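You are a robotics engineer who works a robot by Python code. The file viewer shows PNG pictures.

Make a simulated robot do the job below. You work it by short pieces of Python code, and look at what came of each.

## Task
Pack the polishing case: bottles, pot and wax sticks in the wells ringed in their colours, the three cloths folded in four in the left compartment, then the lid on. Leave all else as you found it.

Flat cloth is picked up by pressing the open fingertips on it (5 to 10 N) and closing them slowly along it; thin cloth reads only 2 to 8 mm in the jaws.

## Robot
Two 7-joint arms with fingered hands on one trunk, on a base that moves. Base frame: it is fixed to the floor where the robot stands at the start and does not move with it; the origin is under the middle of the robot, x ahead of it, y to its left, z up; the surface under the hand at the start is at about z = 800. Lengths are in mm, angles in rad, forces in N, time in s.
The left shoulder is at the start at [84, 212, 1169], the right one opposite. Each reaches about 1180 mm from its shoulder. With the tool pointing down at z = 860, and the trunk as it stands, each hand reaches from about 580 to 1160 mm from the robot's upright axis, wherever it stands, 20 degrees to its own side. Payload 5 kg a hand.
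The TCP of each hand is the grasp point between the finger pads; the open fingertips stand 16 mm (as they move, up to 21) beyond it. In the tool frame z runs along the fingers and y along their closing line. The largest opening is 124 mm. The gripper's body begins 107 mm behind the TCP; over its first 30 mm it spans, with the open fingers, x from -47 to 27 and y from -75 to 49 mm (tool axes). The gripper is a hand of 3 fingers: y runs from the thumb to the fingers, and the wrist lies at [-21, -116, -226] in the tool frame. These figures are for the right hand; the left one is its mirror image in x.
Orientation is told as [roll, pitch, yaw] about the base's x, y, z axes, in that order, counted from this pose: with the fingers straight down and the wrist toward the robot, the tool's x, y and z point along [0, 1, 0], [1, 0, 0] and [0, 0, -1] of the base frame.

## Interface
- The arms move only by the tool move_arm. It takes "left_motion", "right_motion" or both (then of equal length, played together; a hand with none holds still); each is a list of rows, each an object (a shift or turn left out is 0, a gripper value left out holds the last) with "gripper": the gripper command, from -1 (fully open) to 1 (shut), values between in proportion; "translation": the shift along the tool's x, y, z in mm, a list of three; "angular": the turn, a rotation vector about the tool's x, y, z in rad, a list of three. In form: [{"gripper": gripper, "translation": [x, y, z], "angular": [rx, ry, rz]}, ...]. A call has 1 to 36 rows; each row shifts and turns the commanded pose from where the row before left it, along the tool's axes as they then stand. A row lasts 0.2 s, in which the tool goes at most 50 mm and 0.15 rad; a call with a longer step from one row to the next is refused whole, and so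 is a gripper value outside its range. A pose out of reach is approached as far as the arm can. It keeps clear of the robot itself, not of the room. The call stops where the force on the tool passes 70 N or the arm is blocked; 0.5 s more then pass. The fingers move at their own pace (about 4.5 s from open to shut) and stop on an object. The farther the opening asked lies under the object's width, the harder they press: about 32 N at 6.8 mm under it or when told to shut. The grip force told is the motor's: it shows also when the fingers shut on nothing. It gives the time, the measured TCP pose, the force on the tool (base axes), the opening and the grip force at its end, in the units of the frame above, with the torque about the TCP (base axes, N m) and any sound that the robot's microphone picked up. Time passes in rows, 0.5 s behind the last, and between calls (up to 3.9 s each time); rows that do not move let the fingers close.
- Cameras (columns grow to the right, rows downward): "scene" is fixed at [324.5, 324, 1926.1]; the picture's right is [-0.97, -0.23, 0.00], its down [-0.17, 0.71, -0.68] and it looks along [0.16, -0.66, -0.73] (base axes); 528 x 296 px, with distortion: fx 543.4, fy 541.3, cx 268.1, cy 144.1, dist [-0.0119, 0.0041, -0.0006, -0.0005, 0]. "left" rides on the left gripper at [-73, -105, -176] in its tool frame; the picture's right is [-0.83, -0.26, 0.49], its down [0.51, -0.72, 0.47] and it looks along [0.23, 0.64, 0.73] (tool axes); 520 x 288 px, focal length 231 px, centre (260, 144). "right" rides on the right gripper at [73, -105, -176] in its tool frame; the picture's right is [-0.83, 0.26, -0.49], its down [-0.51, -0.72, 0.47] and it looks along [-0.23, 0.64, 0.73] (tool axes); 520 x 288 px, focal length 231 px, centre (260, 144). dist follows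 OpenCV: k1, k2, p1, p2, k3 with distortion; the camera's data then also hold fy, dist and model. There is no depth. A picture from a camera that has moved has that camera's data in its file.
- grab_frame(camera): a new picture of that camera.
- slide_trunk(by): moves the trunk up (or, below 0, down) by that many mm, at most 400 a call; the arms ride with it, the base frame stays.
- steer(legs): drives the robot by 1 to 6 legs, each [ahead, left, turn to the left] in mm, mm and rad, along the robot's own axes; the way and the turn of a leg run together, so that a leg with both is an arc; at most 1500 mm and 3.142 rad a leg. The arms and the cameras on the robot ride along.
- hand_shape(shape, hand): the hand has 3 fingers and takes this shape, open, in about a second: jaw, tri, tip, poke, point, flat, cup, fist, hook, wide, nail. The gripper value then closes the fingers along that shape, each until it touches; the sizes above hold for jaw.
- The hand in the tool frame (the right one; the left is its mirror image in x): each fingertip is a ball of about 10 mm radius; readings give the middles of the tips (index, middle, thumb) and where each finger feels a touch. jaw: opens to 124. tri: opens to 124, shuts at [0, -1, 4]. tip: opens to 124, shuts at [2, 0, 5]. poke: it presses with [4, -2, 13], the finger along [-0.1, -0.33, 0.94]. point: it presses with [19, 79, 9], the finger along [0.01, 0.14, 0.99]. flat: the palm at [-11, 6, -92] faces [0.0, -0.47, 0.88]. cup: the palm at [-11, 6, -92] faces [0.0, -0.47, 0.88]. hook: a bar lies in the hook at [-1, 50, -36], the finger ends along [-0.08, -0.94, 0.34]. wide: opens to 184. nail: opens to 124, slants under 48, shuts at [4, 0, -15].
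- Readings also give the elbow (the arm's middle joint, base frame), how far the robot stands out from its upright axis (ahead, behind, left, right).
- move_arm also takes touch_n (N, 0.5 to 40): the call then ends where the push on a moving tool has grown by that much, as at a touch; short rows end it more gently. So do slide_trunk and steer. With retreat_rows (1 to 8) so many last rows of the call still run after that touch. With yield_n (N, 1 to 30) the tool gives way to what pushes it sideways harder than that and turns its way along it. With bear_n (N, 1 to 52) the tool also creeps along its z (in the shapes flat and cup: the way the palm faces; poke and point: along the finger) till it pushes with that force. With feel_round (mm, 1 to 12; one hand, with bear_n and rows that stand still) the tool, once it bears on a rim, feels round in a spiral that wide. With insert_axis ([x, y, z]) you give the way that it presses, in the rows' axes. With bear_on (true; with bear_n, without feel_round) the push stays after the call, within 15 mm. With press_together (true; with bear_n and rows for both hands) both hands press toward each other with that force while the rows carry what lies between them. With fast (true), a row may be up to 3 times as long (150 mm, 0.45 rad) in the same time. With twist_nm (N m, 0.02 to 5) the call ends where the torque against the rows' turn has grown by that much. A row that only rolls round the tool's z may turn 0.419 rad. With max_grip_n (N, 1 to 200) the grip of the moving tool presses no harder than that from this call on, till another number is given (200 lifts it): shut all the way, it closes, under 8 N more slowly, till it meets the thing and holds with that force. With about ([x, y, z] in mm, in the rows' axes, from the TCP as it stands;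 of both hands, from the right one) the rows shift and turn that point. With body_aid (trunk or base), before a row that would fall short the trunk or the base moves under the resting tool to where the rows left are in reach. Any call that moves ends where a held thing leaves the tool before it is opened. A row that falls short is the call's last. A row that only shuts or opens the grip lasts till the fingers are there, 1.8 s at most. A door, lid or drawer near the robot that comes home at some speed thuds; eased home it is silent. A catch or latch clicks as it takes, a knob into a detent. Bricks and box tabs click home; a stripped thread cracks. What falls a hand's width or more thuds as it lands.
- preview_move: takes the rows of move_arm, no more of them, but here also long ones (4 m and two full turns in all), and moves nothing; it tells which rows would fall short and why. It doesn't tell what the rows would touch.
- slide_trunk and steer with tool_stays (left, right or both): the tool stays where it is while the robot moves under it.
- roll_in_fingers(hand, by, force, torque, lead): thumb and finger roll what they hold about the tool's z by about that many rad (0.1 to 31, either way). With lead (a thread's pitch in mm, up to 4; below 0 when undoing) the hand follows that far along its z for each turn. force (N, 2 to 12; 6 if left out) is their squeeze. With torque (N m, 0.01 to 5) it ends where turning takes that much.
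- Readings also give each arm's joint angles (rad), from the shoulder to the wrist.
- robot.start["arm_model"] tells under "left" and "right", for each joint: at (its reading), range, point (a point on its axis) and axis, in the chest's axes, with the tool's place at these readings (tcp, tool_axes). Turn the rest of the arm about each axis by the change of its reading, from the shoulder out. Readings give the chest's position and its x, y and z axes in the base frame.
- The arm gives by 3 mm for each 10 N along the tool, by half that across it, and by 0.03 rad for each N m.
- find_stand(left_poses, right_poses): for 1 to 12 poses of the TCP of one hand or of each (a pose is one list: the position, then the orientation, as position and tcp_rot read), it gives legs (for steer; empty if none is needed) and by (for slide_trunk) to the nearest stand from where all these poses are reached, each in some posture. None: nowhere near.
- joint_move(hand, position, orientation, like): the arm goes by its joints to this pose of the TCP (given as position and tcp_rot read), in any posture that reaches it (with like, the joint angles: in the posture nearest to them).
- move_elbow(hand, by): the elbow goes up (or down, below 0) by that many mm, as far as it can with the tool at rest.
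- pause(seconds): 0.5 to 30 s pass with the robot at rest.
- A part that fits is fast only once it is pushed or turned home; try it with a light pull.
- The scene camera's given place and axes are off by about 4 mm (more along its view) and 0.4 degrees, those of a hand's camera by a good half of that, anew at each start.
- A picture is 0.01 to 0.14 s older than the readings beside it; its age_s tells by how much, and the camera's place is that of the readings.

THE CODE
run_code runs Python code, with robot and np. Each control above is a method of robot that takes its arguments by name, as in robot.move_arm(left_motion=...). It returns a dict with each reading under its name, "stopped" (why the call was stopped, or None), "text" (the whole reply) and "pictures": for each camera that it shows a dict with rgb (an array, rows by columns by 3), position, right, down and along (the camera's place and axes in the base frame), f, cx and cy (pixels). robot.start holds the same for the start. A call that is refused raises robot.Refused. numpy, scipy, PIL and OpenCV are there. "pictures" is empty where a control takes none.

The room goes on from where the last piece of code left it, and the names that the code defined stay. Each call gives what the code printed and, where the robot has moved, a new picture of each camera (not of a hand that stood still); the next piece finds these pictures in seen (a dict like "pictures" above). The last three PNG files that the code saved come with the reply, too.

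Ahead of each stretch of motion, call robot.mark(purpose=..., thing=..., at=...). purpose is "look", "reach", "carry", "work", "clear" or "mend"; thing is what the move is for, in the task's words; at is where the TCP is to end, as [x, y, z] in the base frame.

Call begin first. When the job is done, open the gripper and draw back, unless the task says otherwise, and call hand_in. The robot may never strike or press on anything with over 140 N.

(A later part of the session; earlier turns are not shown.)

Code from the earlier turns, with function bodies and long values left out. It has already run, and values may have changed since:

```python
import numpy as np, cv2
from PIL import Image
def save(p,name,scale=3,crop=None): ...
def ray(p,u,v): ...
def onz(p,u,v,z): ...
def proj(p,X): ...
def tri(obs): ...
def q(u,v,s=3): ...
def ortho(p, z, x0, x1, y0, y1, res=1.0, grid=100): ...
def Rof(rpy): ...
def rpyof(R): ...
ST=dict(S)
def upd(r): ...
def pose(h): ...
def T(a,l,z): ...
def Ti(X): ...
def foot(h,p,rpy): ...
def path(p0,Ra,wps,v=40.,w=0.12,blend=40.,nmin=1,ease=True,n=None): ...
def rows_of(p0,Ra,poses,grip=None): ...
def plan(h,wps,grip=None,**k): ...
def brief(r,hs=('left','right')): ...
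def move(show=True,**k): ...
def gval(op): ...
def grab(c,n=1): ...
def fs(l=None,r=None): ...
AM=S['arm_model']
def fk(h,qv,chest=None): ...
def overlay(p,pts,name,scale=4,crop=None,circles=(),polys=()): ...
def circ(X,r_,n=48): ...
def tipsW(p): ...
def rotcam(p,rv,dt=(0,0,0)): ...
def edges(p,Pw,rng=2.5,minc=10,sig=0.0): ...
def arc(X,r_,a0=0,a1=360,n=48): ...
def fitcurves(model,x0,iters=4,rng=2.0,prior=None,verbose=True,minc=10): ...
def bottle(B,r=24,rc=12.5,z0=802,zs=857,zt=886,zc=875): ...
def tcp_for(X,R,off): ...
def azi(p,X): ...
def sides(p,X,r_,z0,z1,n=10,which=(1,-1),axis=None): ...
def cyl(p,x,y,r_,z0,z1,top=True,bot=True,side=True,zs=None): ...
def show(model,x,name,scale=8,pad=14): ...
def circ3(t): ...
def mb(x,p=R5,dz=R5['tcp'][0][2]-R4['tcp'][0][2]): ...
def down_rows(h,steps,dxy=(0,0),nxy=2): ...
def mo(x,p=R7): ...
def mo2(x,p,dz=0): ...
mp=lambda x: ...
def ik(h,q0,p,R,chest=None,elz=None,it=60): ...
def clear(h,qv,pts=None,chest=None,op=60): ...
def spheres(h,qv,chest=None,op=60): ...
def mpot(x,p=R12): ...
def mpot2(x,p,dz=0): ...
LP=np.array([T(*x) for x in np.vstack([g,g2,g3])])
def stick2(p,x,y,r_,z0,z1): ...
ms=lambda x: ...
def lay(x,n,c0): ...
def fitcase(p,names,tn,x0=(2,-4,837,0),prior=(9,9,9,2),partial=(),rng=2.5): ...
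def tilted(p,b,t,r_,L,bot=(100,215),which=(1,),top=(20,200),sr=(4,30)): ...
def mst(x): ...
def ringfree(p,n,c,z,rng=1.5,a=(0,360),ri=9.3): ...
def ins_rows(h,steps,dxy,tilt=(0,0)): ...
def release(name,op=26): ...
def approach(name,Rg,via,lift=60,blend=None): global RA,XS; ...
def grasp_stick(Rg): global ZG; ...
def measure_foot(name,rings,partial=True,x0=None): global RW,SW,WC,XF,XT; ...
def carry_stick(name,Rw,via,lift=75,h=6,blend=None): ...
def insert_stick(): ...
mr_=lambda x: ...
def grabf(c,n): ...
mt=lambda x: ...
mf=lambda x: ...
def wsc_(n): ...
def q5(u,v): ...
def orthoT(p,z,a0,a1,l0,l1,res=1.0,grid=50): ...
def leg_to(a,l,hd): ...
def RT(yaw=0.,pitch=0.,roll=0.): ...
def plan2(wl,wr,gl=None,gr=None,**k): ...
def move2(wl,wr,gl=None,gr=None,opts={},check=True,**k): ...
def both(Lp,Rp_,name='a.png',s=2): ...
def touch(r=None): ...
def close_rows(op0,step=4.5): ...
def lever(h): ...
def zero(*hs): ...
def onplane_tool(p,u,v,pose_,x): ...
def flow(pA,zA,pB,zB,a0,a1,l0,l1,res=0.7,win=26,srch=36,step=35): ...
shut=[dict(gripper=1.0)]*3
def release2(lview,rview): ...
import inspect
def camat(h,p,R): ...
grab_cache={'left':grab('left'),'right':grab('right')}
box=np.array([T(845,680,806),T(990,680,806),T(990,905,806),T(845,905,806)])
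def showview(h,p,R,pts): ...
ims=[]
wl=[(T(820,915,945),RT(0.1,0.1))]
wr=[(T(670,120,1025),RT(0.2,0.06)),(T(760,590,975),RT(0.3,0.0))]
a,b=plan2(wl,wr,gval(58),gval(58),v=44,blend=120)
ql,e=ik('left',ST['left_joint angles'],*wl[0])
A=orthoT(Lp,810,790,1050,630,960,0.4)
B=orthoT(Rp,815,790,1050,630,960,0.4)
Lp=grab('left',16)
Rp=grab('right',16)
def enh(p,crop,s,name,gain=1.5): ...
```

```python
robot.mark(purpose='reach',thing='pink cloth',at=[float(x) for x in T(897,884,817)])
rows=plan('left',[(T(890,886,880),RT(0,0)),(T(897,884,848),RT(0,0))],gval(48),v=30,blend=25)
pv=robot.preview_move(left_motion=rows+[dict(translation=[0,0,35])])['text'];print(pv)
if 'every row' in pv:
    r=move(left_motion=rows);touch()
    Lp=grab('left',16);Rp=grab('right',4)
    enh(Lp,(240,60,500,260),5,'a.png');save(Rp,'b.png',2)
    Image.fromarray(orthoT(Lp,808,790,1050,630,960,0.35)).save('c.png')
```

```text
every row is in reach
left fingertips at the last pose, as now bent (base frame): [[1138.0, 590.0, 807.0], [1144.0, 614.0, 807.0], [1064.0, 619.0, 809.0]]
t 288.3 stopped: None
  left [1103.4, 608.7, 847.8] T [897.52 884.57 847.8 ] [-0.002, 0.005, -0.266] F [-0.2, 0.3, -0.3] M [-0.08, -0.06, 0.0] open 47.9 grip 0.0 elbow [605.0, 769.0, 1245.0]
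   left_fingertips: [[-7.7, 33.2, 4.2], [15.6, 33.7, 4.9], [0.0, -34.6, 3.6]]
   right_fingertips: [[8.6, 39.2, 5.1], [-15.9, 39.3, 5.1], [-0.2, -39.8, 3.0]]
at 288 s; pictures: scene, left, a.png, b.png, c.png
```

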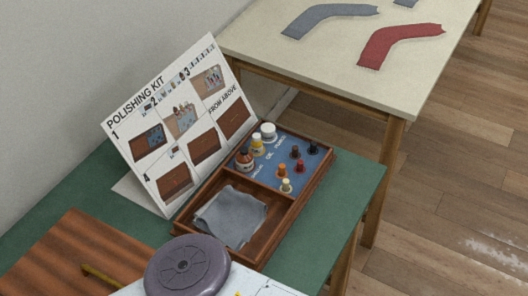

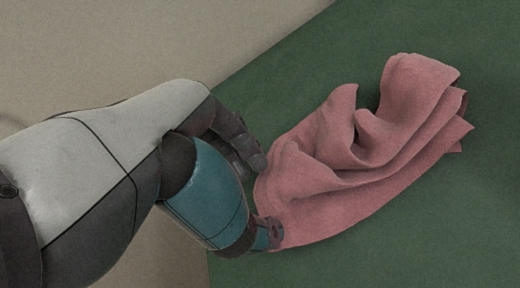

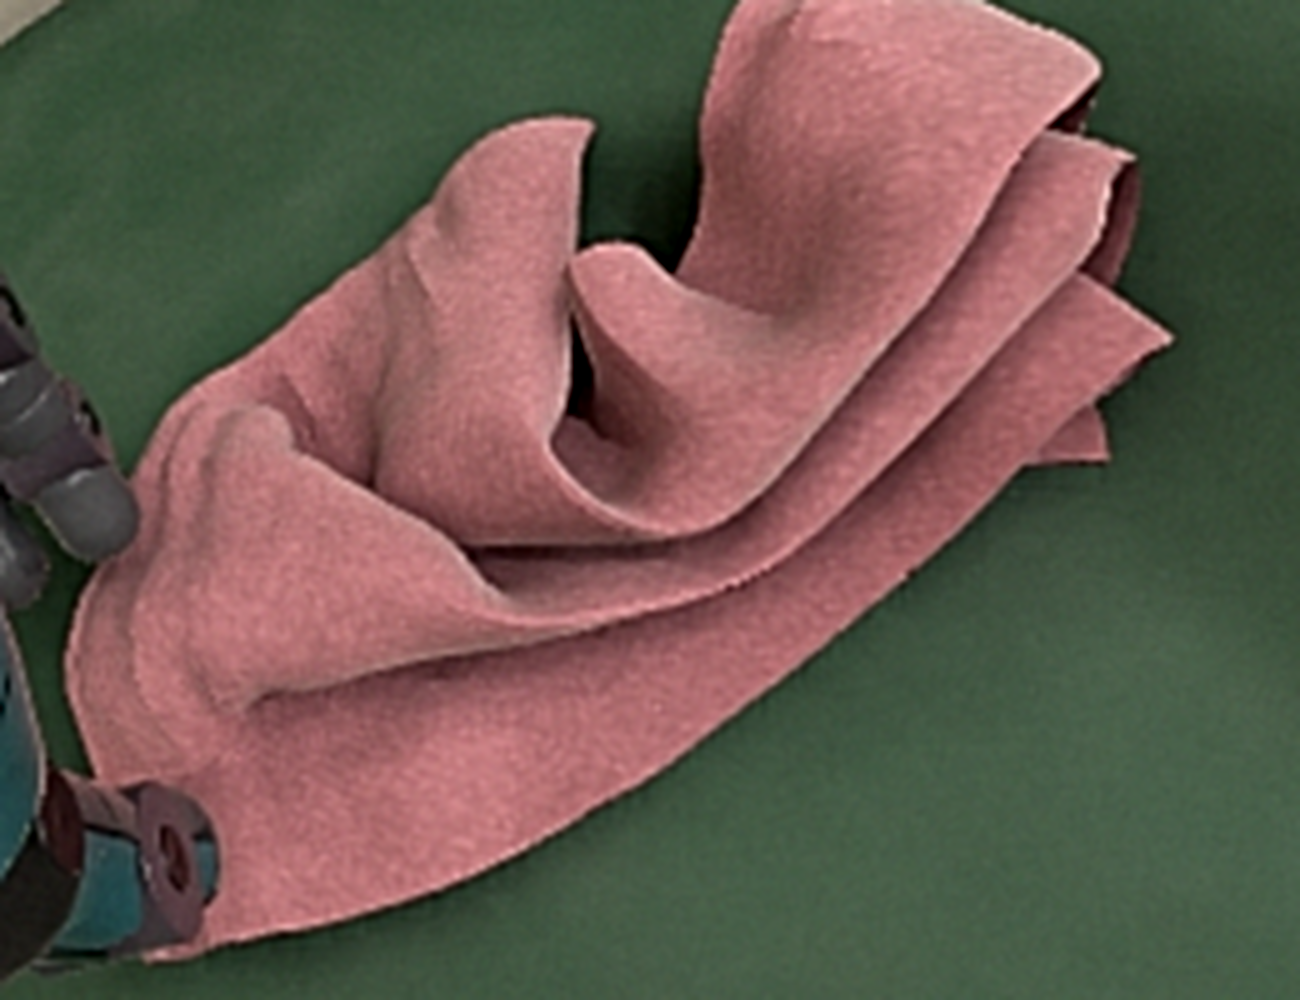

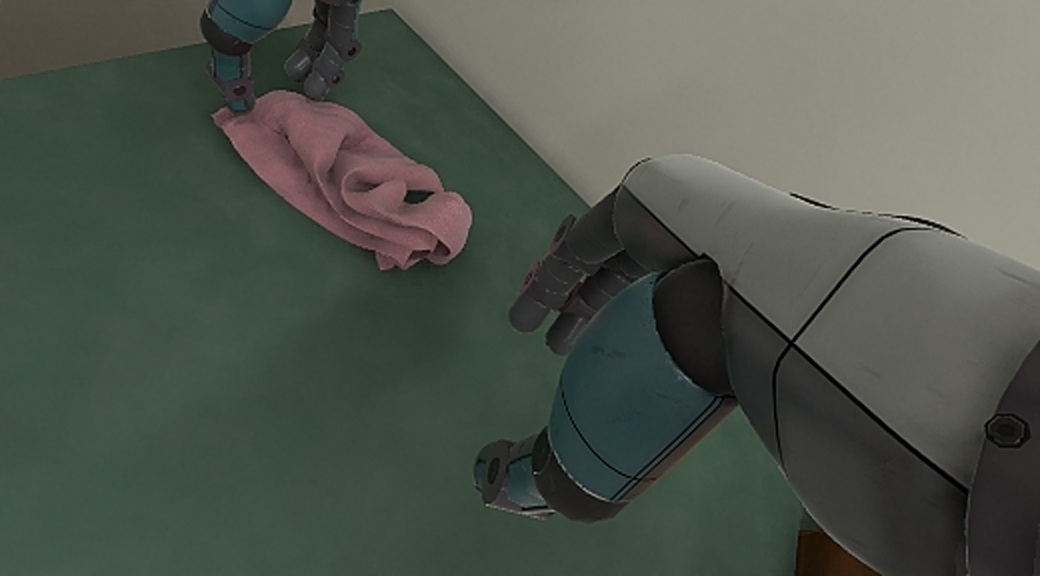

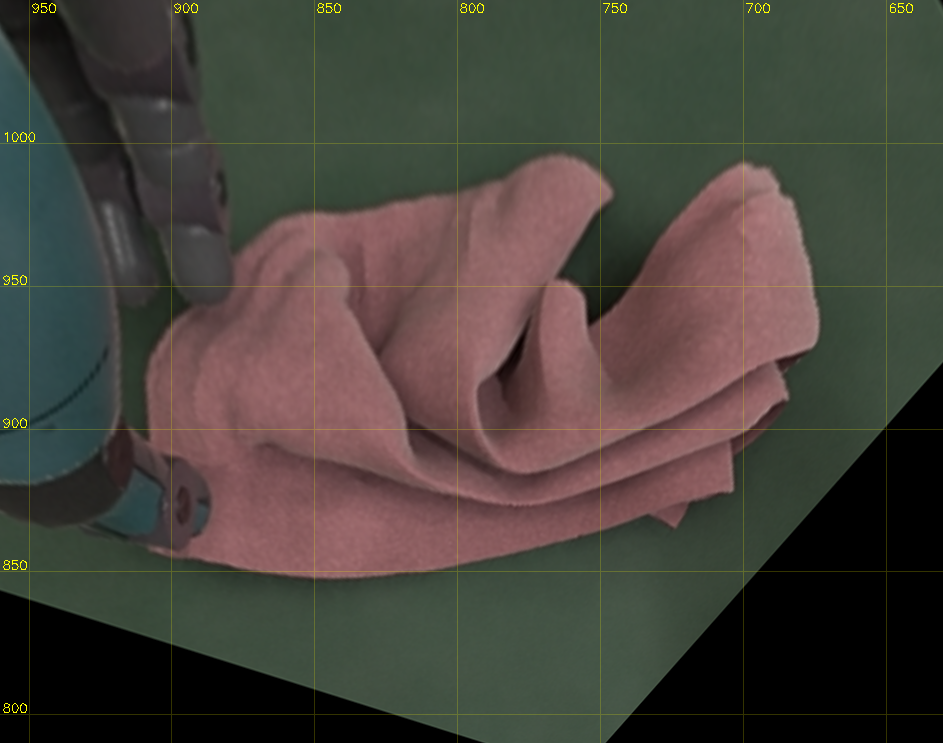

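```python
robot.mark(purpose='work',thing='pink cloth',at=[float(x) for x in T(896,881,818)])
r=move(left_motion=plan('left',[(T(896,881,830),RT(0,0))],gval(48),v=10,n=3));zero('left')
r=move(left_motion=[dict()]*8,bear_n=7);print(lever('left'));touch()
Lp=grab('left',4);Rp=grab('right',4);both(Lp,Rp)
```

```text
t 289.4 stopped: None
  left [1101.0, 605.8, 829.7] T [895.99 881.13 829.7 ] [0.004, -0.002, -0.276] F [0.0, 0.7, 0.0] M [-0.12, -0.01, -0.04] open 47.9 grip 0.0 elbow [604.3, 763.9, 1234.0]
t 291.3 stopped: None
  left [1101.0, 605.2, 817.0] T [896.16 880.55 817.  ] [0.002, -0.008, -0.274] F [-0.3, 0.7, 8.1] M [-0.2, -0.1, -0.04] open 48.5 grip 0.0 elbow [603.1, 755.9, 1223.8]
[-6.38 13.78  8.1 ]
   left_fingertips: [[-7.7, 33.2, 4.2], [15.6, 33.7, 4.9], [0.0, -34.6, 3.6]]
   right_fingertips: [[8.6, 39.2, 5.1], [-15.9, 39.3, 5.1], [-0.2, -39.8, 3.0]]
at 291 s; pictures: scene, left, a.png
```

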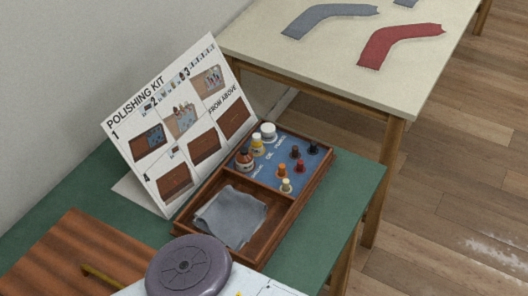

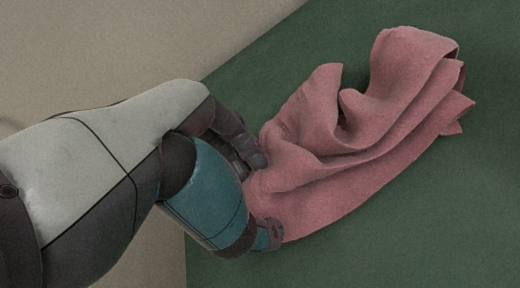

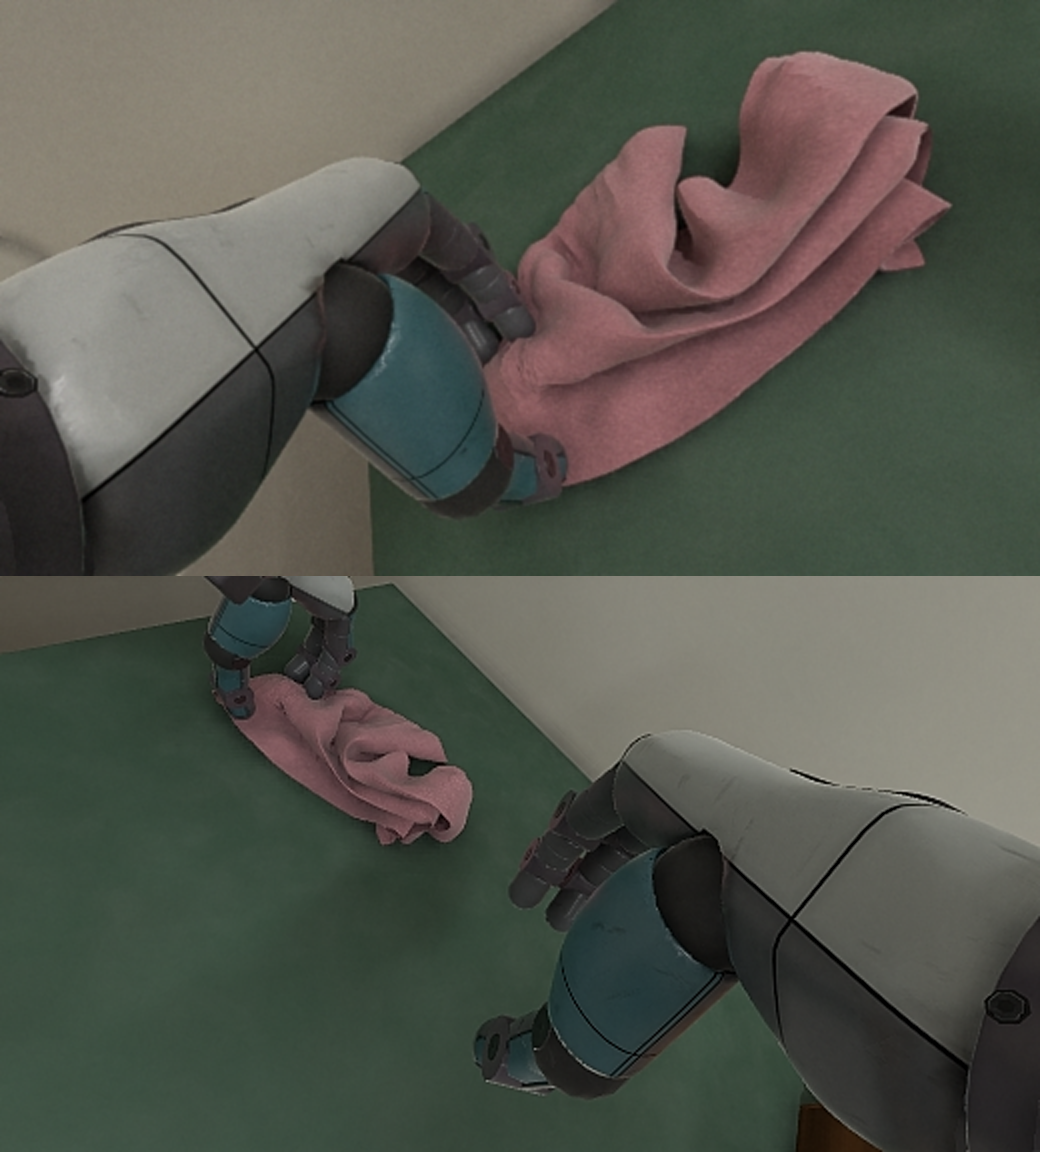

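```python
r=move(left_motion=[dict(angular=[-0.003,0,0]),dict()]+shut,bear_n=7);touch()
Lp=grab('left',4);Rp=grab('right',4);both(Lp,Rp)
```

```text
t 294.8 stopped: None
  left [1100.7, 605.0, 818.1] T [895.92 880.28 818.1 ] [0.0, -0.009, -0.283] F [-0.1, -0.1, 5.9] M [-0.07, 0.03, 0.0] open 0.0 grip 32.4 elbow [603.2, 758.1, 1224.0]
   left_fingertips: [[-9.2, 4.1, 4.8], [16.0, 2.1, 5.1], [0.5, -12.6, 3.6]]
   left_touch: [-, -, [-3.8, -18.4, 17.4]]
   right_fingertips: [[8.6, 39.2, 5.1], [-15.9, 39.3, 5.1], [-0.2, -39.8, 3.0]]
at 296 s; pictures: scene, left, a.png
```

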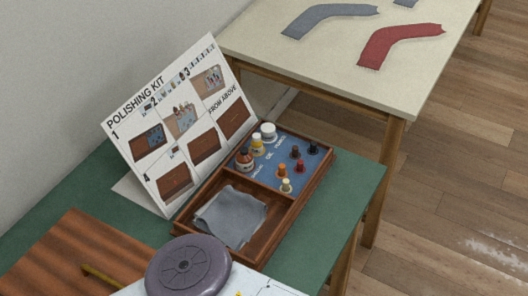

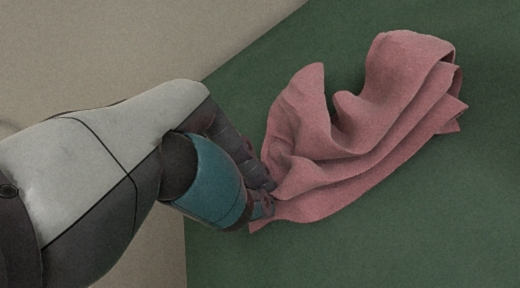

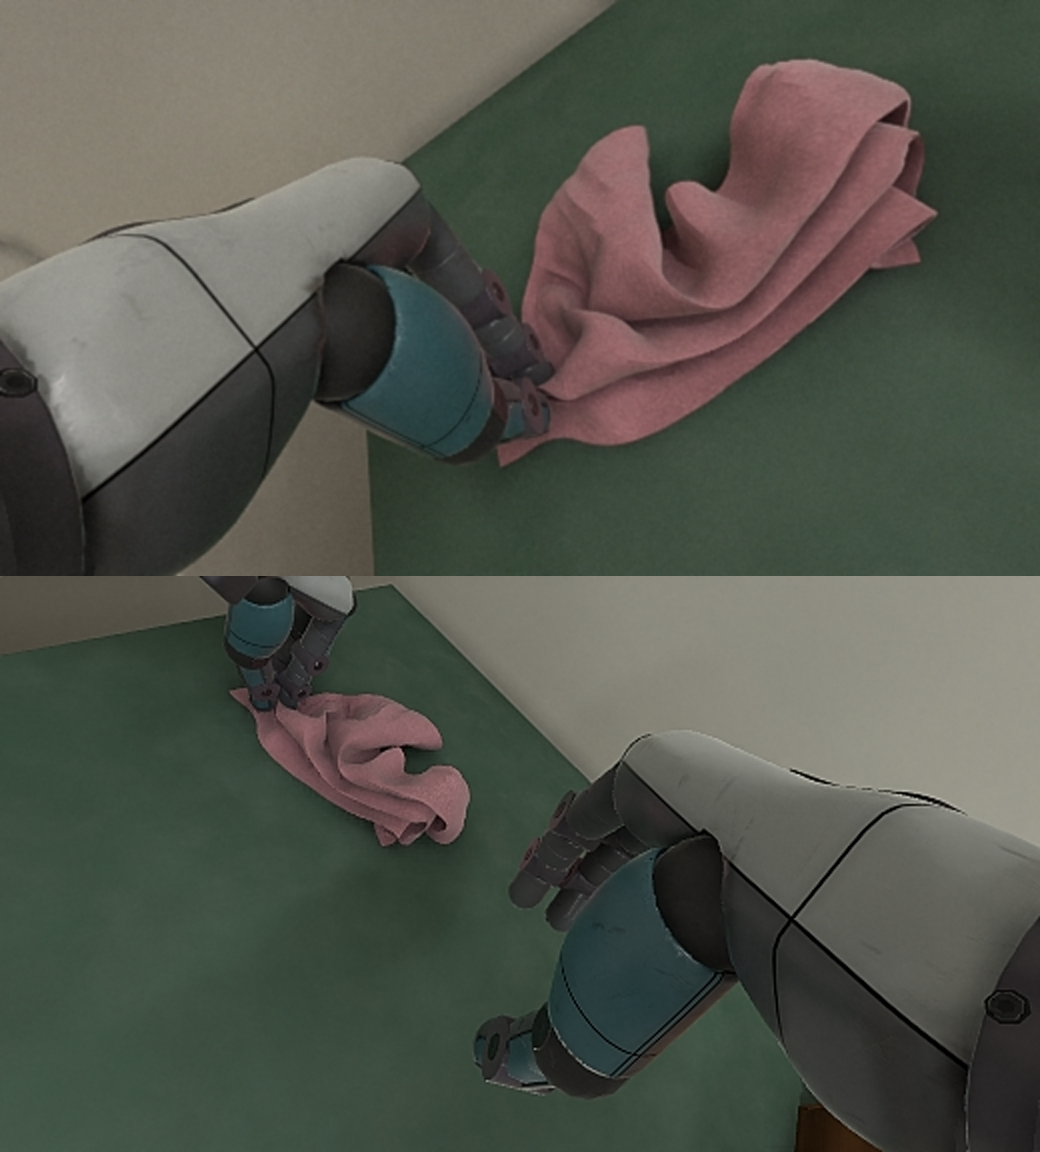

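```python
im=Rp['rgb'].copy()
for a_,l_ in [(820,780),(780,790),(760,760),(850,820),(800,850)]:
    uv=proj(Rp,np.array([T(a_,l_,z) for z in range(800,1151,50)]))
    print(a_,l_,np.round(uv).astype(int).tolist())
for tgt in [T(820,790,1160),T(780,790,1160)]:
    rows=plan('left',[(T(880,860,950),RT(0,0)),(tgt,RT(0,0))],1.0,v=20,blend=60)
    print(len(rows),robot.preview_move(left_motion=rows)['text'])
```

```text
820 780 [[140, 123], [143, 104], [148, 81], [154, 52], [161, 14], [172, -39], [187, -117], [212, -243]]
780 790 [[113, 131], [113, 112], [114, 88], [116, 56], [117, 13], [120, -49], [124, -147], [131, -321]]
760 760 [[115, 152], [116, 135], [118, 113], [120, 83], [122, 43], [126, -18], [132, -116], [145, -304]]
850 820 [[137, 98], [141, 78], [145, 54], [150, 23], [156, -17], [165, -71], [177, -146], [196, -262]]
800 850 [[96, 98], [95, 76], [93, 48], [92, 12], [89, -37], [86, -105], [80, -208], [72, -385]]
20 every row is in reach
left fingertips at the last pose, as now bent (base frame): [[1005.0, 529.0, 1151.0], [1010.0, 553.0, 1151.0], [993.0, 542.0, 1152.0]]
21 every row is in reach
left fingertips at the last pose, as now bent (base frame): [[966.0, 540.0, 1151.0], [972.0, 564.0, 1151.0], [955.0, 554.0, 1152.0]]
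at 296 s; pictures: scene
```

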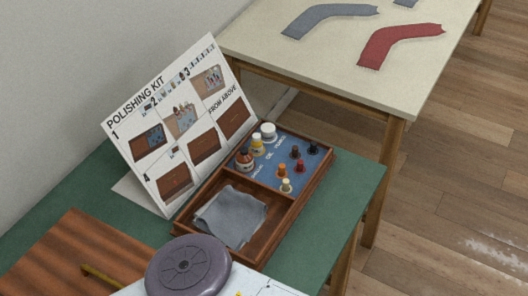

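```python
robot.mark(purpose='work',thing='pink cloth',at=[float(x) for x in T(810,785,1160)])
rows=plan('left',[(T(885,860,950),RT(0,0)),(T(810,785,1160),RT(0,0))],1.0,v=20,blend=60)
r=move(left_motion=rows);touch()
Lp=grab('left',6);Rp=grab('right',6);both(Lp,Rp)
```

```text
t 300.3 stopped: None
  left [993.2, 537.0, 1156.5] T [ 810.83  785.73 1156.5 ] [0.0, 0.003, -0.274] F [-0.1, 0.4, -0.5] M [-0.08, -0.03, -0.03] open 0.0 grip 31.8 elbow [556.9, 882.9, 1383.9]
   left_fingertips: [[-9.2, 3.1, 5.0], [16.0, 2.1, 5.1], [0.5, -12.6, 3.6]]
   right_fingertips: [[8.6, 39.2, 5.1], [-15.9, 39.3, 5.1], [-0.2, -39.8, 3.0]]
at 303 s; pictures: scene, left, a.png
```

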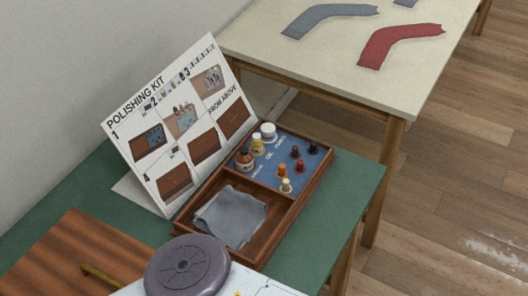

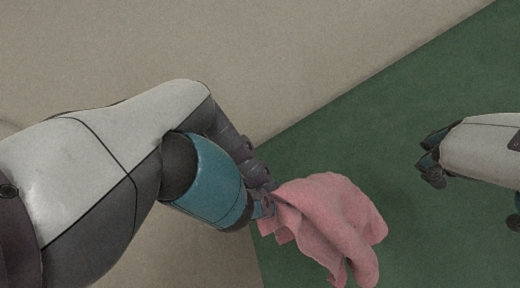

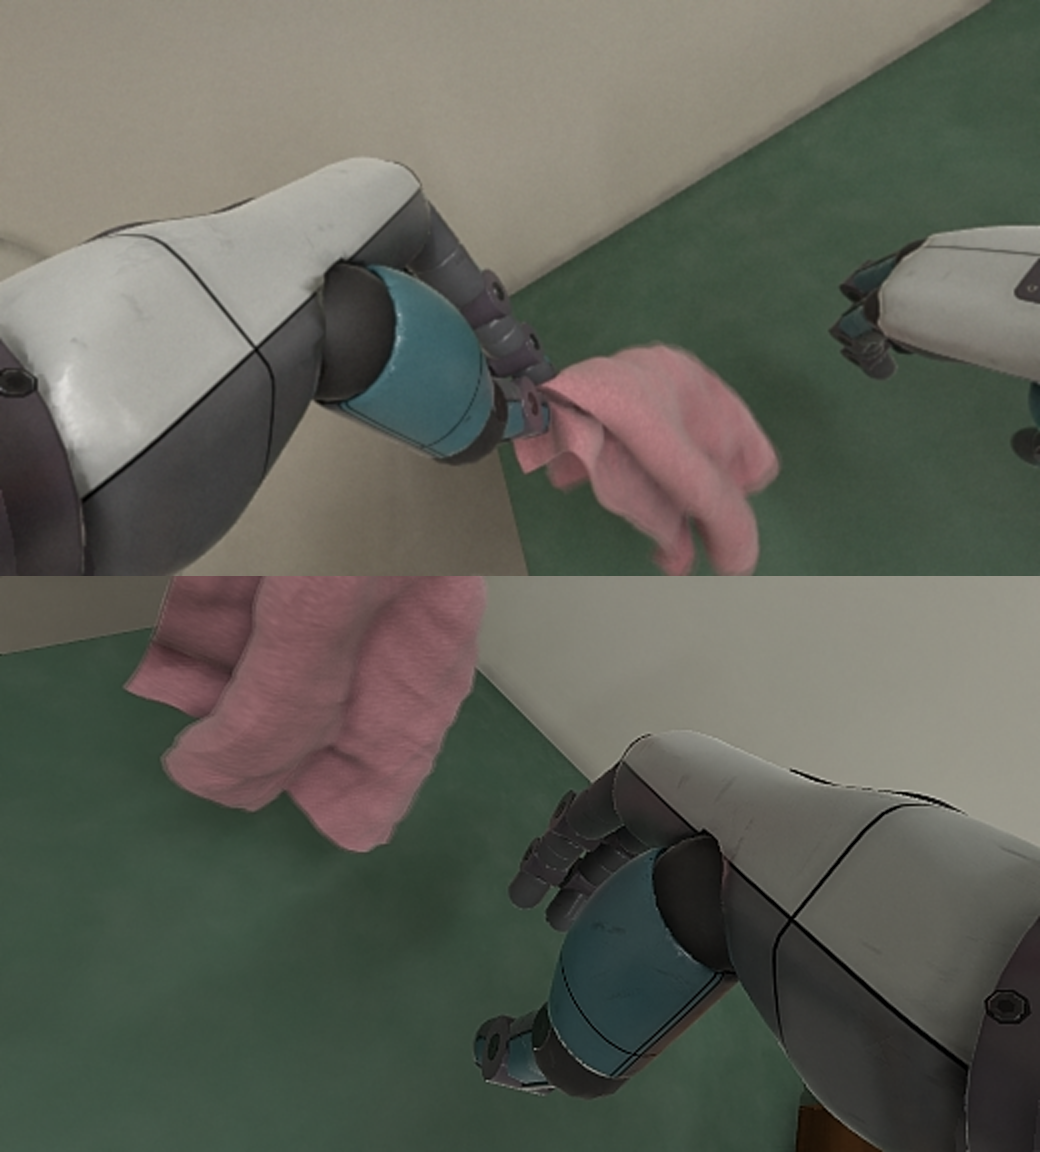

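```python
Lp=grab('left',8);Rp=grab('right',8)
enh(Lp,(240,150,420,288),6,'a.png');enh(Rp,(40,0,270,160),5,'b.png')
print(Ti(Lp['position']),Ti(Rp['position']))
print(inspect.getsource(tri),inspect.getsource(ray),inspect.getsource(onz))
```

```text
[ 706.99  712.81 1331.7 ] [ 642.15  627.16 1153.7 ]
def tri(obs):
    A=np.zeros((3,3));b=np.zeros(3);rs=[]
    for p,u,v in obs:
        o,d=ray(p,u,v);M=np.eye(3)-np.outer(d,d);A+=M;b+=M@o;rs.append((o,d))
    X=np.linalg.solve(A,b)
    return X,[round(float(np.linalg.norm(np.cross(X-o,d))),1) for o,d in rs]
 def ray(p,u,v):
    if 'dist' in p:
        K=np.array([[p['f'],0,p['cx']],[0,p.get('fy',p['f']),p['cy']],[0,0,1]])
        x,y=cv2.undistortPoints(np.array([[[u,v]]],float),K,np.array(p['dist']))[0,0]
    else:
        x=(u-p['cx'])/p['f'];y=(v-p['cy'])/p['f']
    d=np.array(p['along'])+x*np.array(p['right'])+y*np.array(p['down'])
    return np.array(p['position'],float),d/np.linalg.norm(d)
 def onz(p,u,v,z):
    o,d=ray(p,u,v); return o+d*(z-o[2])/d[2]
at 303 s; pictures: a.png, b.png
```

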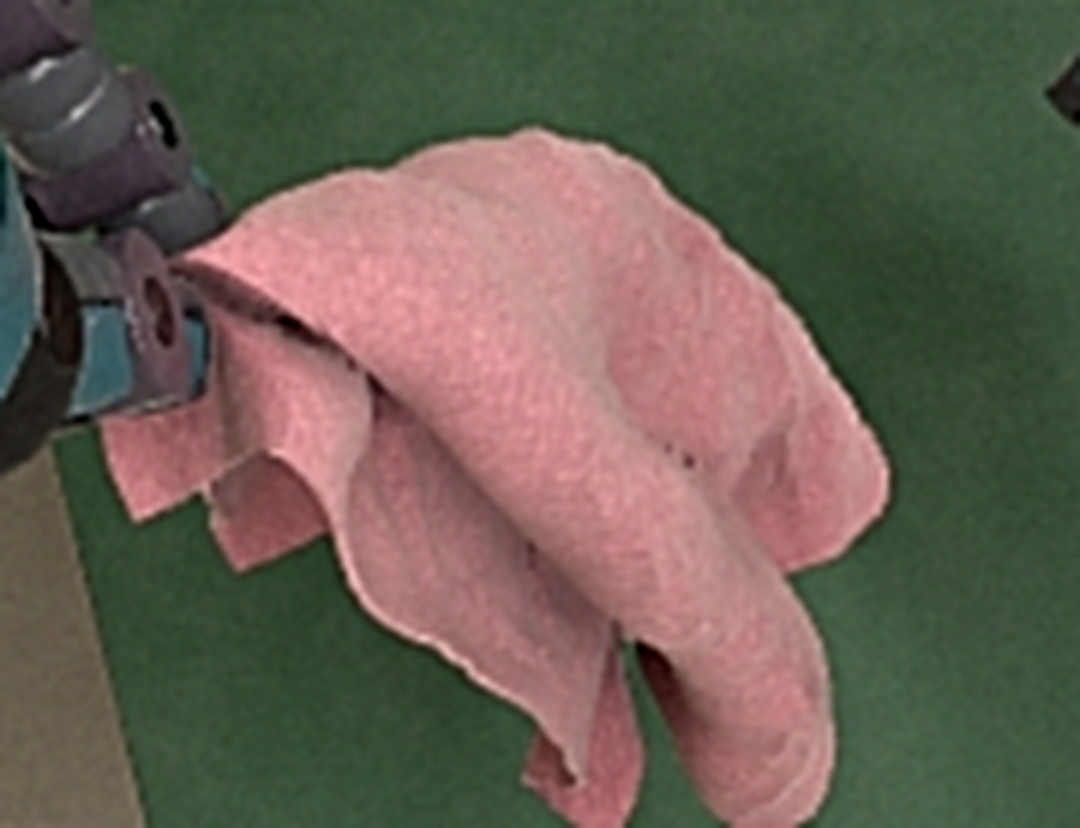

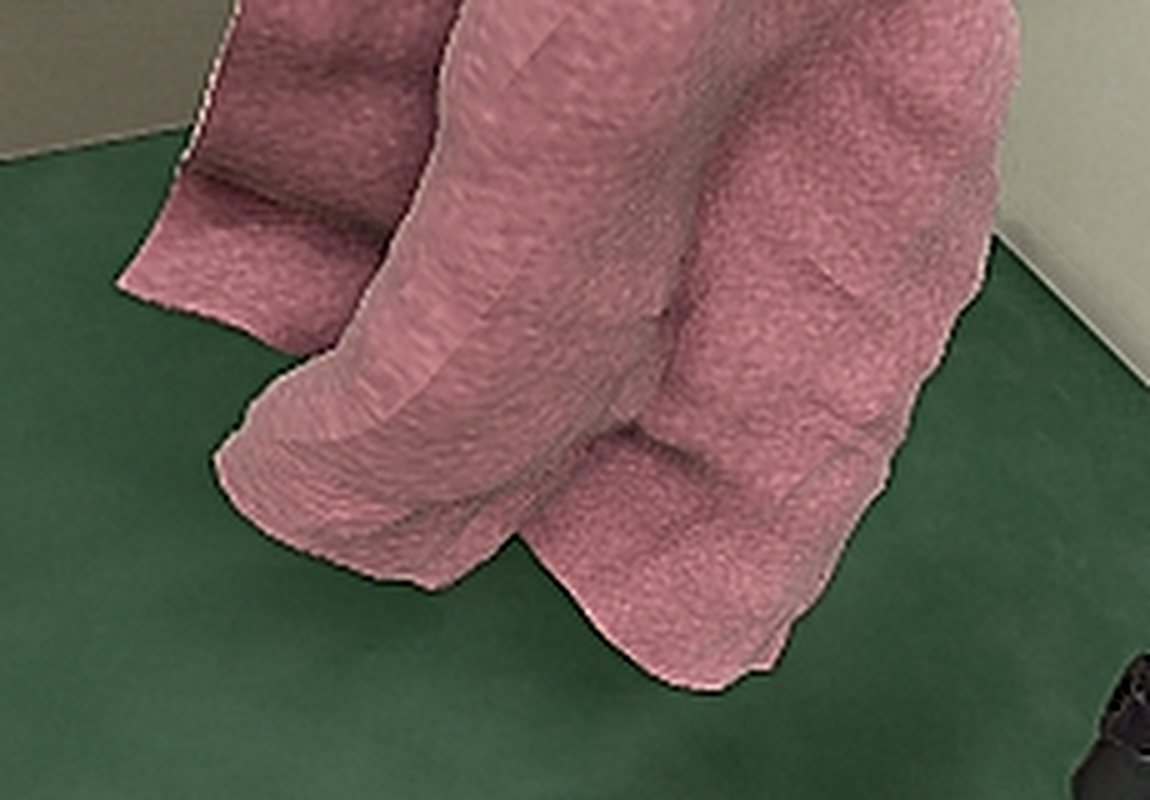

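```python
def epi(pA,u,v,pB,zs):
    return [(z,np.round(proj(pB,np.array([onz(pA,u,v,z)]))[0],1).tolist(),np.round(Ti(onz(pA,u,v,z))).tolist()) for z in zs]
big=cv2.copyMakeBorder(Lp['rgb'],0,40,0,0,cv2.BORDER_CONSTANT)
big=cv2.resize(big[150:328,240:420],None,fx=6,fy=6,interpolation=cv2.INTER_CUBIC)
cols=[(255,255,0),(0,255,255),(255,255,255),(0,0,255),(255,0,255),(0,255,0)]
for (u,v),c in zip([(120,285),(190,170),(240,0),(215,460),(435,587),(715,690)],cols):
    U,V=40+(u+.5)/5-.5,(v+.5)/5-.5
    e=epi(Rp,U,V,Lp,range(810,1061,25))
    for z,uv,X in e:
        pt=(int((uv[0]+.5-240)*6),int((uv[1]+.5-150)*6));cv2.circle(big,pt,3,c,-1);cv2.putText(big,str(z),(pt[0]+4,pt[1]),0,0.4,c,1)
    print((u,v),[(z,X) for z,uv,X in e][::2])
Image.fromarray(big).save('a.png')
```

```text
(120, 285) [(810, [808.0, 927.0, 810.0]), (860, [784.0, 883.0, 860.0]), (910, [760.0, 840.0, 910.0]), (960, [736.0, 796.0, 960.0]), (1010, [712.0, 753.0, 1010.0]), (1060, [687.0, 709.0, 1060.0])]
(190, 170) [(810, [855.0, 963.0, 810.0]), (860, [824.0, 914.0, 860.0]), (910, [793.0, 865.0, 910.0]), (960, [762.0, 816.0, 960.0]), (1010, [731.0, 767.0, 1010.0]), (1060, [700.0, 719.0, 1060.0])]
(240, 0) [(810, [923.0, 1031.0, 810.0]), (860, [882.0, 973.0, 860.0]), (910, [841.0, 914.0, 910.0]), (960, [800.0, 855.0, 960.0]), (1010, [760.0, 796.0, 1010.0]), (1060, [719.0, 737.0, 1060.0])]
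(215, 460) [(810, [789.0, 861.0, 810.0]), (860, [767.0, 827.0, 860.0]), (910, [746.0, 793.0, 910.0]), (960, [725.0, 759.0, 960.0]), (1010, [703.0, 725.0, 1010.0]), (1060, [682.0, 691.0, 1060.0])]
(435, 587) [(810, [807.0, 794.0, 810.0]), (860, [783.0, 770.0, 860.0]), (910, [759.0, 746.0, 910.0]), (960, [735.0, 721.0, 960.0]), (1010, [711.0, 697.0, 1010.0]), (1060, [687.0, 673.0, 1060.0])]
(715, 690) [(810, [849.0, 716.0, 810.0]), (860, [819.0, 703.0, 860.0]), (910, [789.0, 690.0, 910.0]), (960, [759.0, 677.0, 960.0]), (1010, [729.0, 664.0, 1010.0]), (1060, [699.0, 651.0, 1060.0])]
at 303 s; pictures: a.png
```

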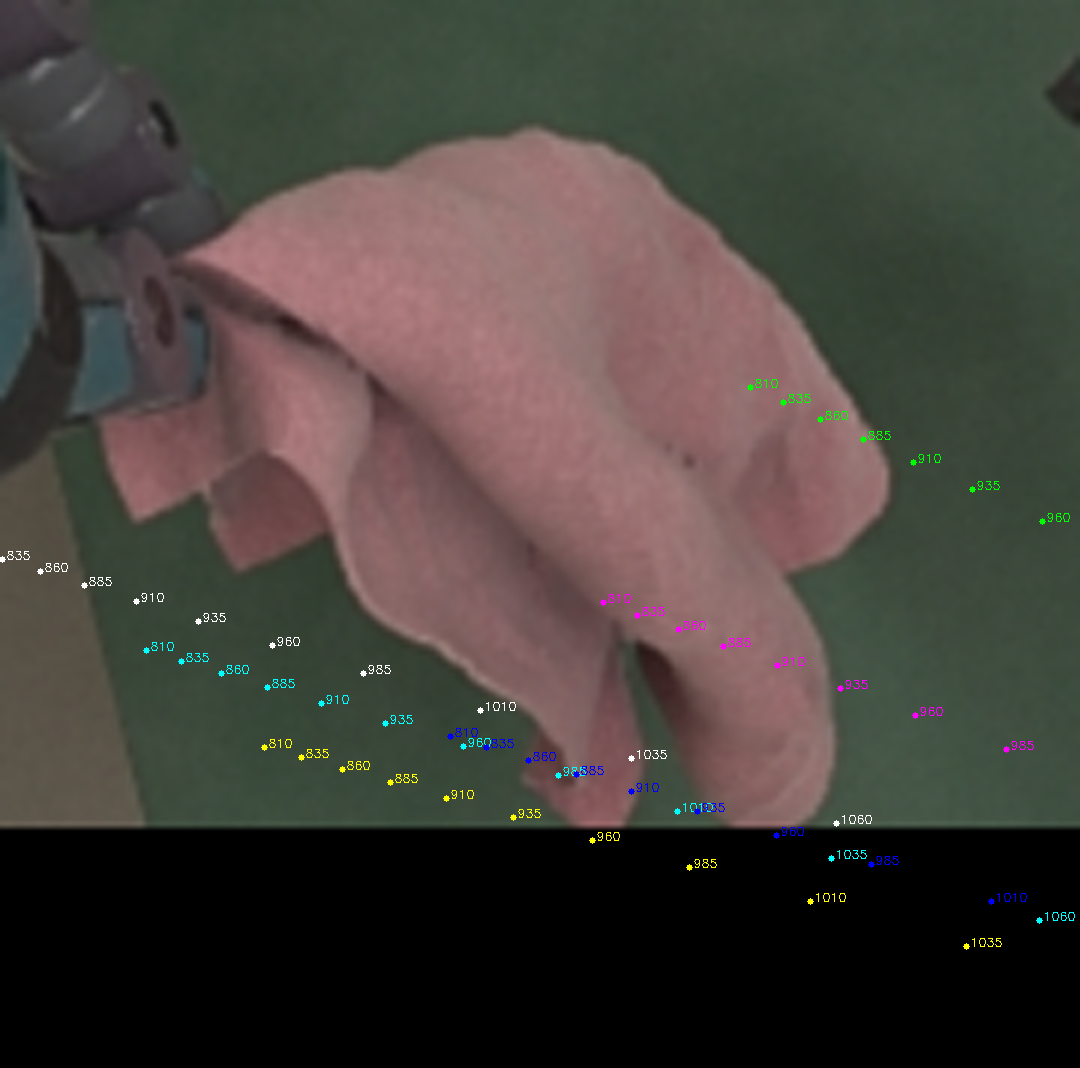

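```python
print(AM['left']['range'],AM['right']['range'])
print(ST['left_joint angles'],ST['right_joint angles'])
print(ST["left joints allow a turn about the tool's z of"])
# bottom edge of the flange
e=epi(Rp,40+300.5/5-.5,355.5/5-.5,Lp,range(900,1001,20))
for z,uv,X in e: print(z,np.round((np.array(uv)+.5-[240,150])*6),X)
for ly,tl in [(0.6,T(800,620,1160)),(0.9,T(800,640,1160)),(0.9,T(800,700,1160))]:
    rows=plan('left',[(tl,RT(ly,0.1))],1.0,v=25,w=0.08)
    ql,e=ik('left',ST['left_joint angles'],tl,RT(ly,0.1))
    print('L',ly,len(rows),robot.preview_move(left_motion=rows)['text'].split('\n')[0],np.round(ql,2),round(e,1),Ti(fk('left',ql)[2][3]))
for ry,rr,tr in [(-1.0,1.2,T(760,592,985)),(-1.3,1.2,T(745,580,985)),(-1.0,0.9,T(760,592,985)),(-1.0,1.2,T(760,650,985))]:
    R=RT(ry,0,rr)
    rows=plan('right',[(tr-R[:,2]*90,R),(tr,R)],gval(36),v=30,w=0.11)
    qr,e=ik('right',ST['right_joint angles'],tr,R,it=120)
    print('R',ry,rr,len(rows),robot.preview_move(right_motion=rows)['text'].split('\n')[0],np.round(qr,2),round(e,1),Ti(fk('right',qr)[2][3]))
```

```text
[[-1.15192, 2.96706], [-0.40143, 2.56563], [-2.56563, 2.56563], [0.03491, 2.51327], [-2.86234, 2.86234], [-2.00713, 2.00713], [-3.00197, 3.00197]] [[-1.15192, 2.96706], [-0.40143, 2.56563], [-2.56563, 2.56563], [0.03491, 2.51327], [-2.86234, 2.86234], [-2.00713, 2.00713], [-3.00197, 3.00197]]
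[1.726, 1.035, -1.602, 1.567, 1.222, -1.023, 0.637] [1.456, 0.183, -1.607, 1.407, 0.775, -1.107, 1.115]
[2.269, -2.967]
900 [494. 679.] [783.0, 817.0, 900.0]
920 [541. 694.] [772.0, 802.0, 920.0]
940 [595. 712.] [761.0, 787.0, 940.0]
960 [658. 733.] [750.0, 772.0, 960.0]
980 [731. 757.] [739.0, 757.0, 980.0]
1000 [819. 785.] [728.0, 742.0, 1000.0]
L 0.6 10 every row is in reach [ 1.68  0.73 -1.51  1.61  1.02 -1.57  1.46] 0.0 [ 401.48  901.13 1373.88]
L 0.9 13 every row is in reach [ 1.62  0.7  -1.42  1.56  0.97 -1.75  1.68] 0.1 [ 410.    888.82 1354.24]
L 0.9 13 every row is in reach [ 1.65  0.79 -1.46  1.56  0.99 -1.69  1.62] 0.0 [ 384.51  921.61 1363.97]
R -1.0 1.2 20 every row is in reach [ 0.55 -0.06 -0.85  1.55 -0.8  -1.16  2.43] 0.0 [237.71 238.37 952.95]
R -1.3 1.2 22 every row is in reach [ 0.66 -0.09 -1.02  1.45 -0.84 -1.55  2.67] 0.0 [280.28 256.73 980.46]
R -1.0 0.9 19 every row is in reach [ 0.76 -0.   -1.    1.55 -0.44 -1.48  2.28] 0.1 [ 319.21  216.04 1003.14]
R -1.0 1.2 20 every row is in reach [ 0.6  -0.14 -0.91  1.43 -0.83 -1.19  2.5 ] 0.0 [254.81 278.87 969.42]
at 303 s; pictures: scene
```

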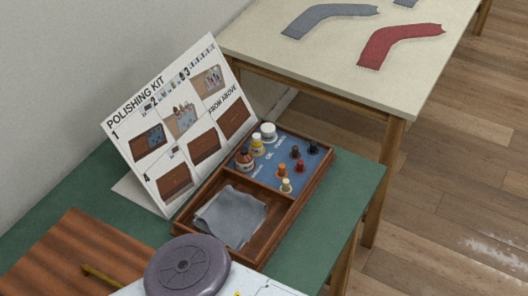

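```python
RG=RT(-1.12,0,1.2)
tl=T(800,725,1165);Rl=RT(0.9,0.1)
G0=T(760,675,990);pre=G0-RG[:,2]*105
print(Ti(pre))
a,b=plan2([(tl,Rl)],[(pre,RG)],1.0,gval(40),v=25,w=0.11)
pv=robot.preview_move(left_motion=a,right_motion=b)['text'];print(len(a),pv)
# check hand-to-hand clearance along the way
pl=path(*pose('left'),[(tl,Rl)],n=len(a));pr=path(*pose('right'),[(pre,RG)],n=len(a))
ql=ST['left_joint angles'];qr=ST['right_joint angles'];p0,R0l=pose('left')
cl=np.array([T(735,794,962),T(725,760,957),T(750,735,930),T(798,694,895),T(790,700,950),T(800,720,1030),T(760,750,1020)]);cl=(cl-p0)@R0l
for (p1,R1),(p2,R2) in zip(pl,pr):
    ql,_=ik('left',ql,p1,R1);qr,_=ik('right',qr,p2,R2)
    sl=spheres('left',ql);sr=spheres('right',qr)
    d=min((round(np.linalg.norm(c1-c2)-r1-r2),n1,n2) for c1,r1,n1 in sl for c2,r2,n2 in sr)
    print(d,clear('right',qr,p1+cl@R1.T),clear('right',qr,LP))
```

```text
[ 671.91  632.36 1028.05]
18 every row is in reach
left fingertips at the last pose, as now bent (base frame): [[974.0, 475.0, 1159.0], [958.0, 495.0, 1159.0], [956.0, 474.0, 1162.0]]
right fingertips at the last pose, as now bent (base frame): [[832.0, 390.0, 1034.0], [823.0, 389.0, 1011.0], [813.0, 466.0, 1026.0]]
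(149, 'cam', 'wrist') (82, 'tip') (292, 'elbow')
(155, 'cam', 'wrist') (79, 'tip') (283, 'fore')
(163, 'cam', 'wrist') (76, 'tip') (273, 'elbow')
(164, 'tip', 'palm2') (75, 'tip') (261, 'elbow')
(163, 'tip', 'palm2') (76, 'tip') (249, 'elbow')
(162, 'tip', 'palm2') (77, 'tip') (237, 'elbow')
(162, 'tip', 'palm2') (80, 'tip') (226, 'elbow')
(163, 'tip', 'palm2') (78, 'tip') (215, 'elbow')
(163, 'tip', 'palm2') (70, 'tip') (205, 'elbow')
(165, 'tip', 'palm2') (65, 'tip') (196, 'elbow')
(166, 'tip', 'knuckle') (63, 'tip') (187, 'elbow')
(165, 'tip', 'knuckle') (64, 'tip') (180, 'elbow')
(162, 'tip', 'tip') (66, 'tip') (175, 'elbow')
(160, 'tip', 'tip') (65, 'tip') (171, 'elbow')
(158, 'tip', 'tip') (66, 'tip') (170, 'elbow')
(158, 'tip', 'tip') (67, 'tip') (169, 'elbow')
(158, 'tip', 'tip') (70, 'tip') (170, 'elbow')
(158, 'tip', 'tip') (72, 'tip') (171, 'elbow')
at 303 s; pictures: scene
```

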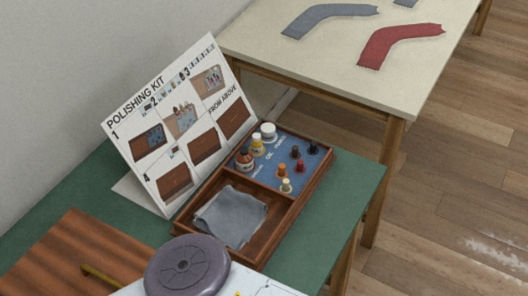

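```python
robot.mark(purpose='reach',thing='pink cloth',at=[float(x) for x in G0])
r=move(left_motion=a,right_motion=b);touch()
Lp=grab('left',1);Rp=grab('right',1);both(Lp,Rp)
```

```text
t 307.9 stopped: None
  left [966.9, 480.6, 1164.0] T [ 800.78  724.31 1164.  ] [0.0, 0.098, 0.626] F [0.0, 0.2, -0.6] M [-0.03, -0.02, -0.02] open 0.0 grip 32.4 elbow [612.0, 796.9, 1400.9]
  right [817.5, 427.5, 1027.4] T [ 671.32  632.77 1027.4 ] [1.199, -0.006, -1.393] F [-0.5, 0.1, 0.3] M [0.0, 0.04, -0.01] open 40.3 grip 0.0 elbow [377.9, 116.9, 1016.0]
   left_fingertips: [[-9.2, 3.1, 5.0], [16.0, 2.1, 5.1], [-0.4, -12.3, 3.4]]
   right_fingertips: [[9.0, 30.5, 5.1], [-15.1, 30.0, 5.4], [-0.5, -30.8, 4.1]]
at 309 s; pictures: scene, right, left, a.png
```

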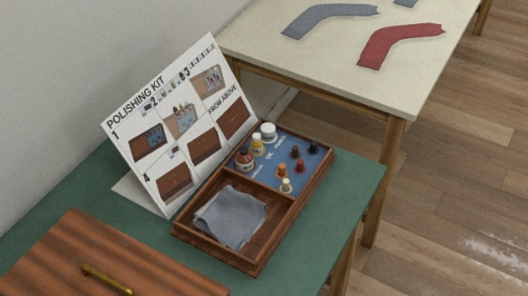

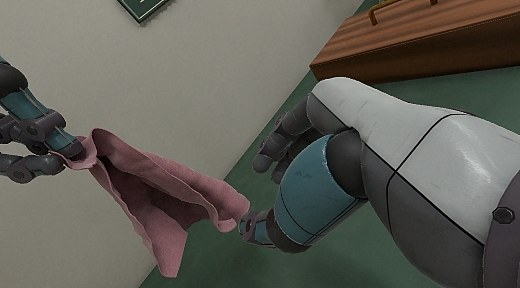

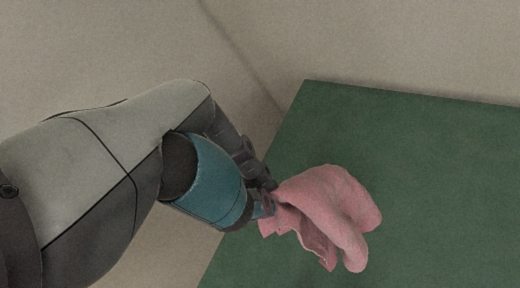

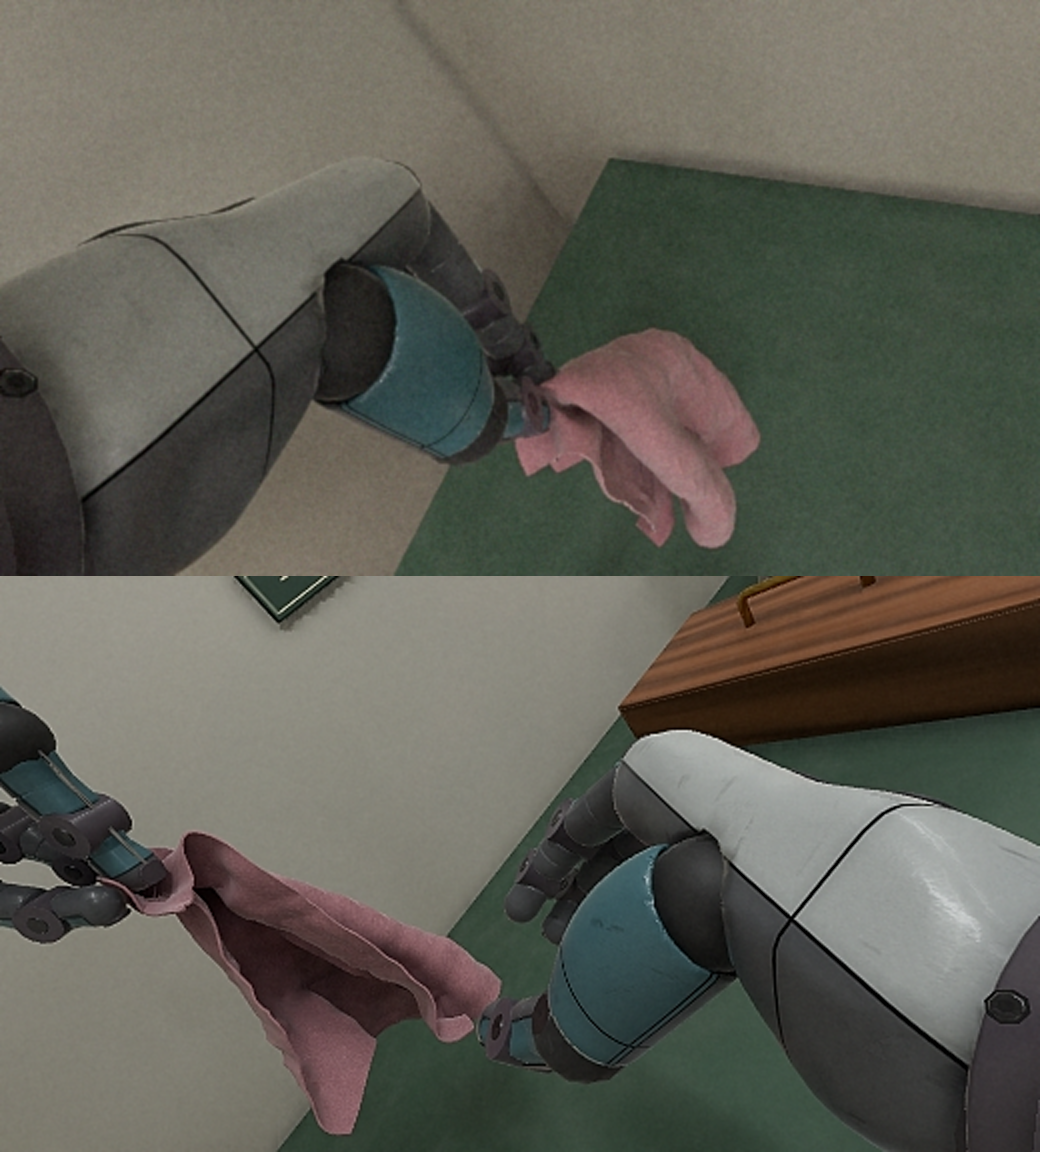

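```python
Lp=grab('left',8);Rp=grab('right',8)
enh(Lp,(240,150,420,288),6,'a.png',2.0);enh(Rp,(40,110,280,288),5,'b.png',2.0)
SRr=rotcam
```

```text
at 309 s; pictures: a.png, b.png
```

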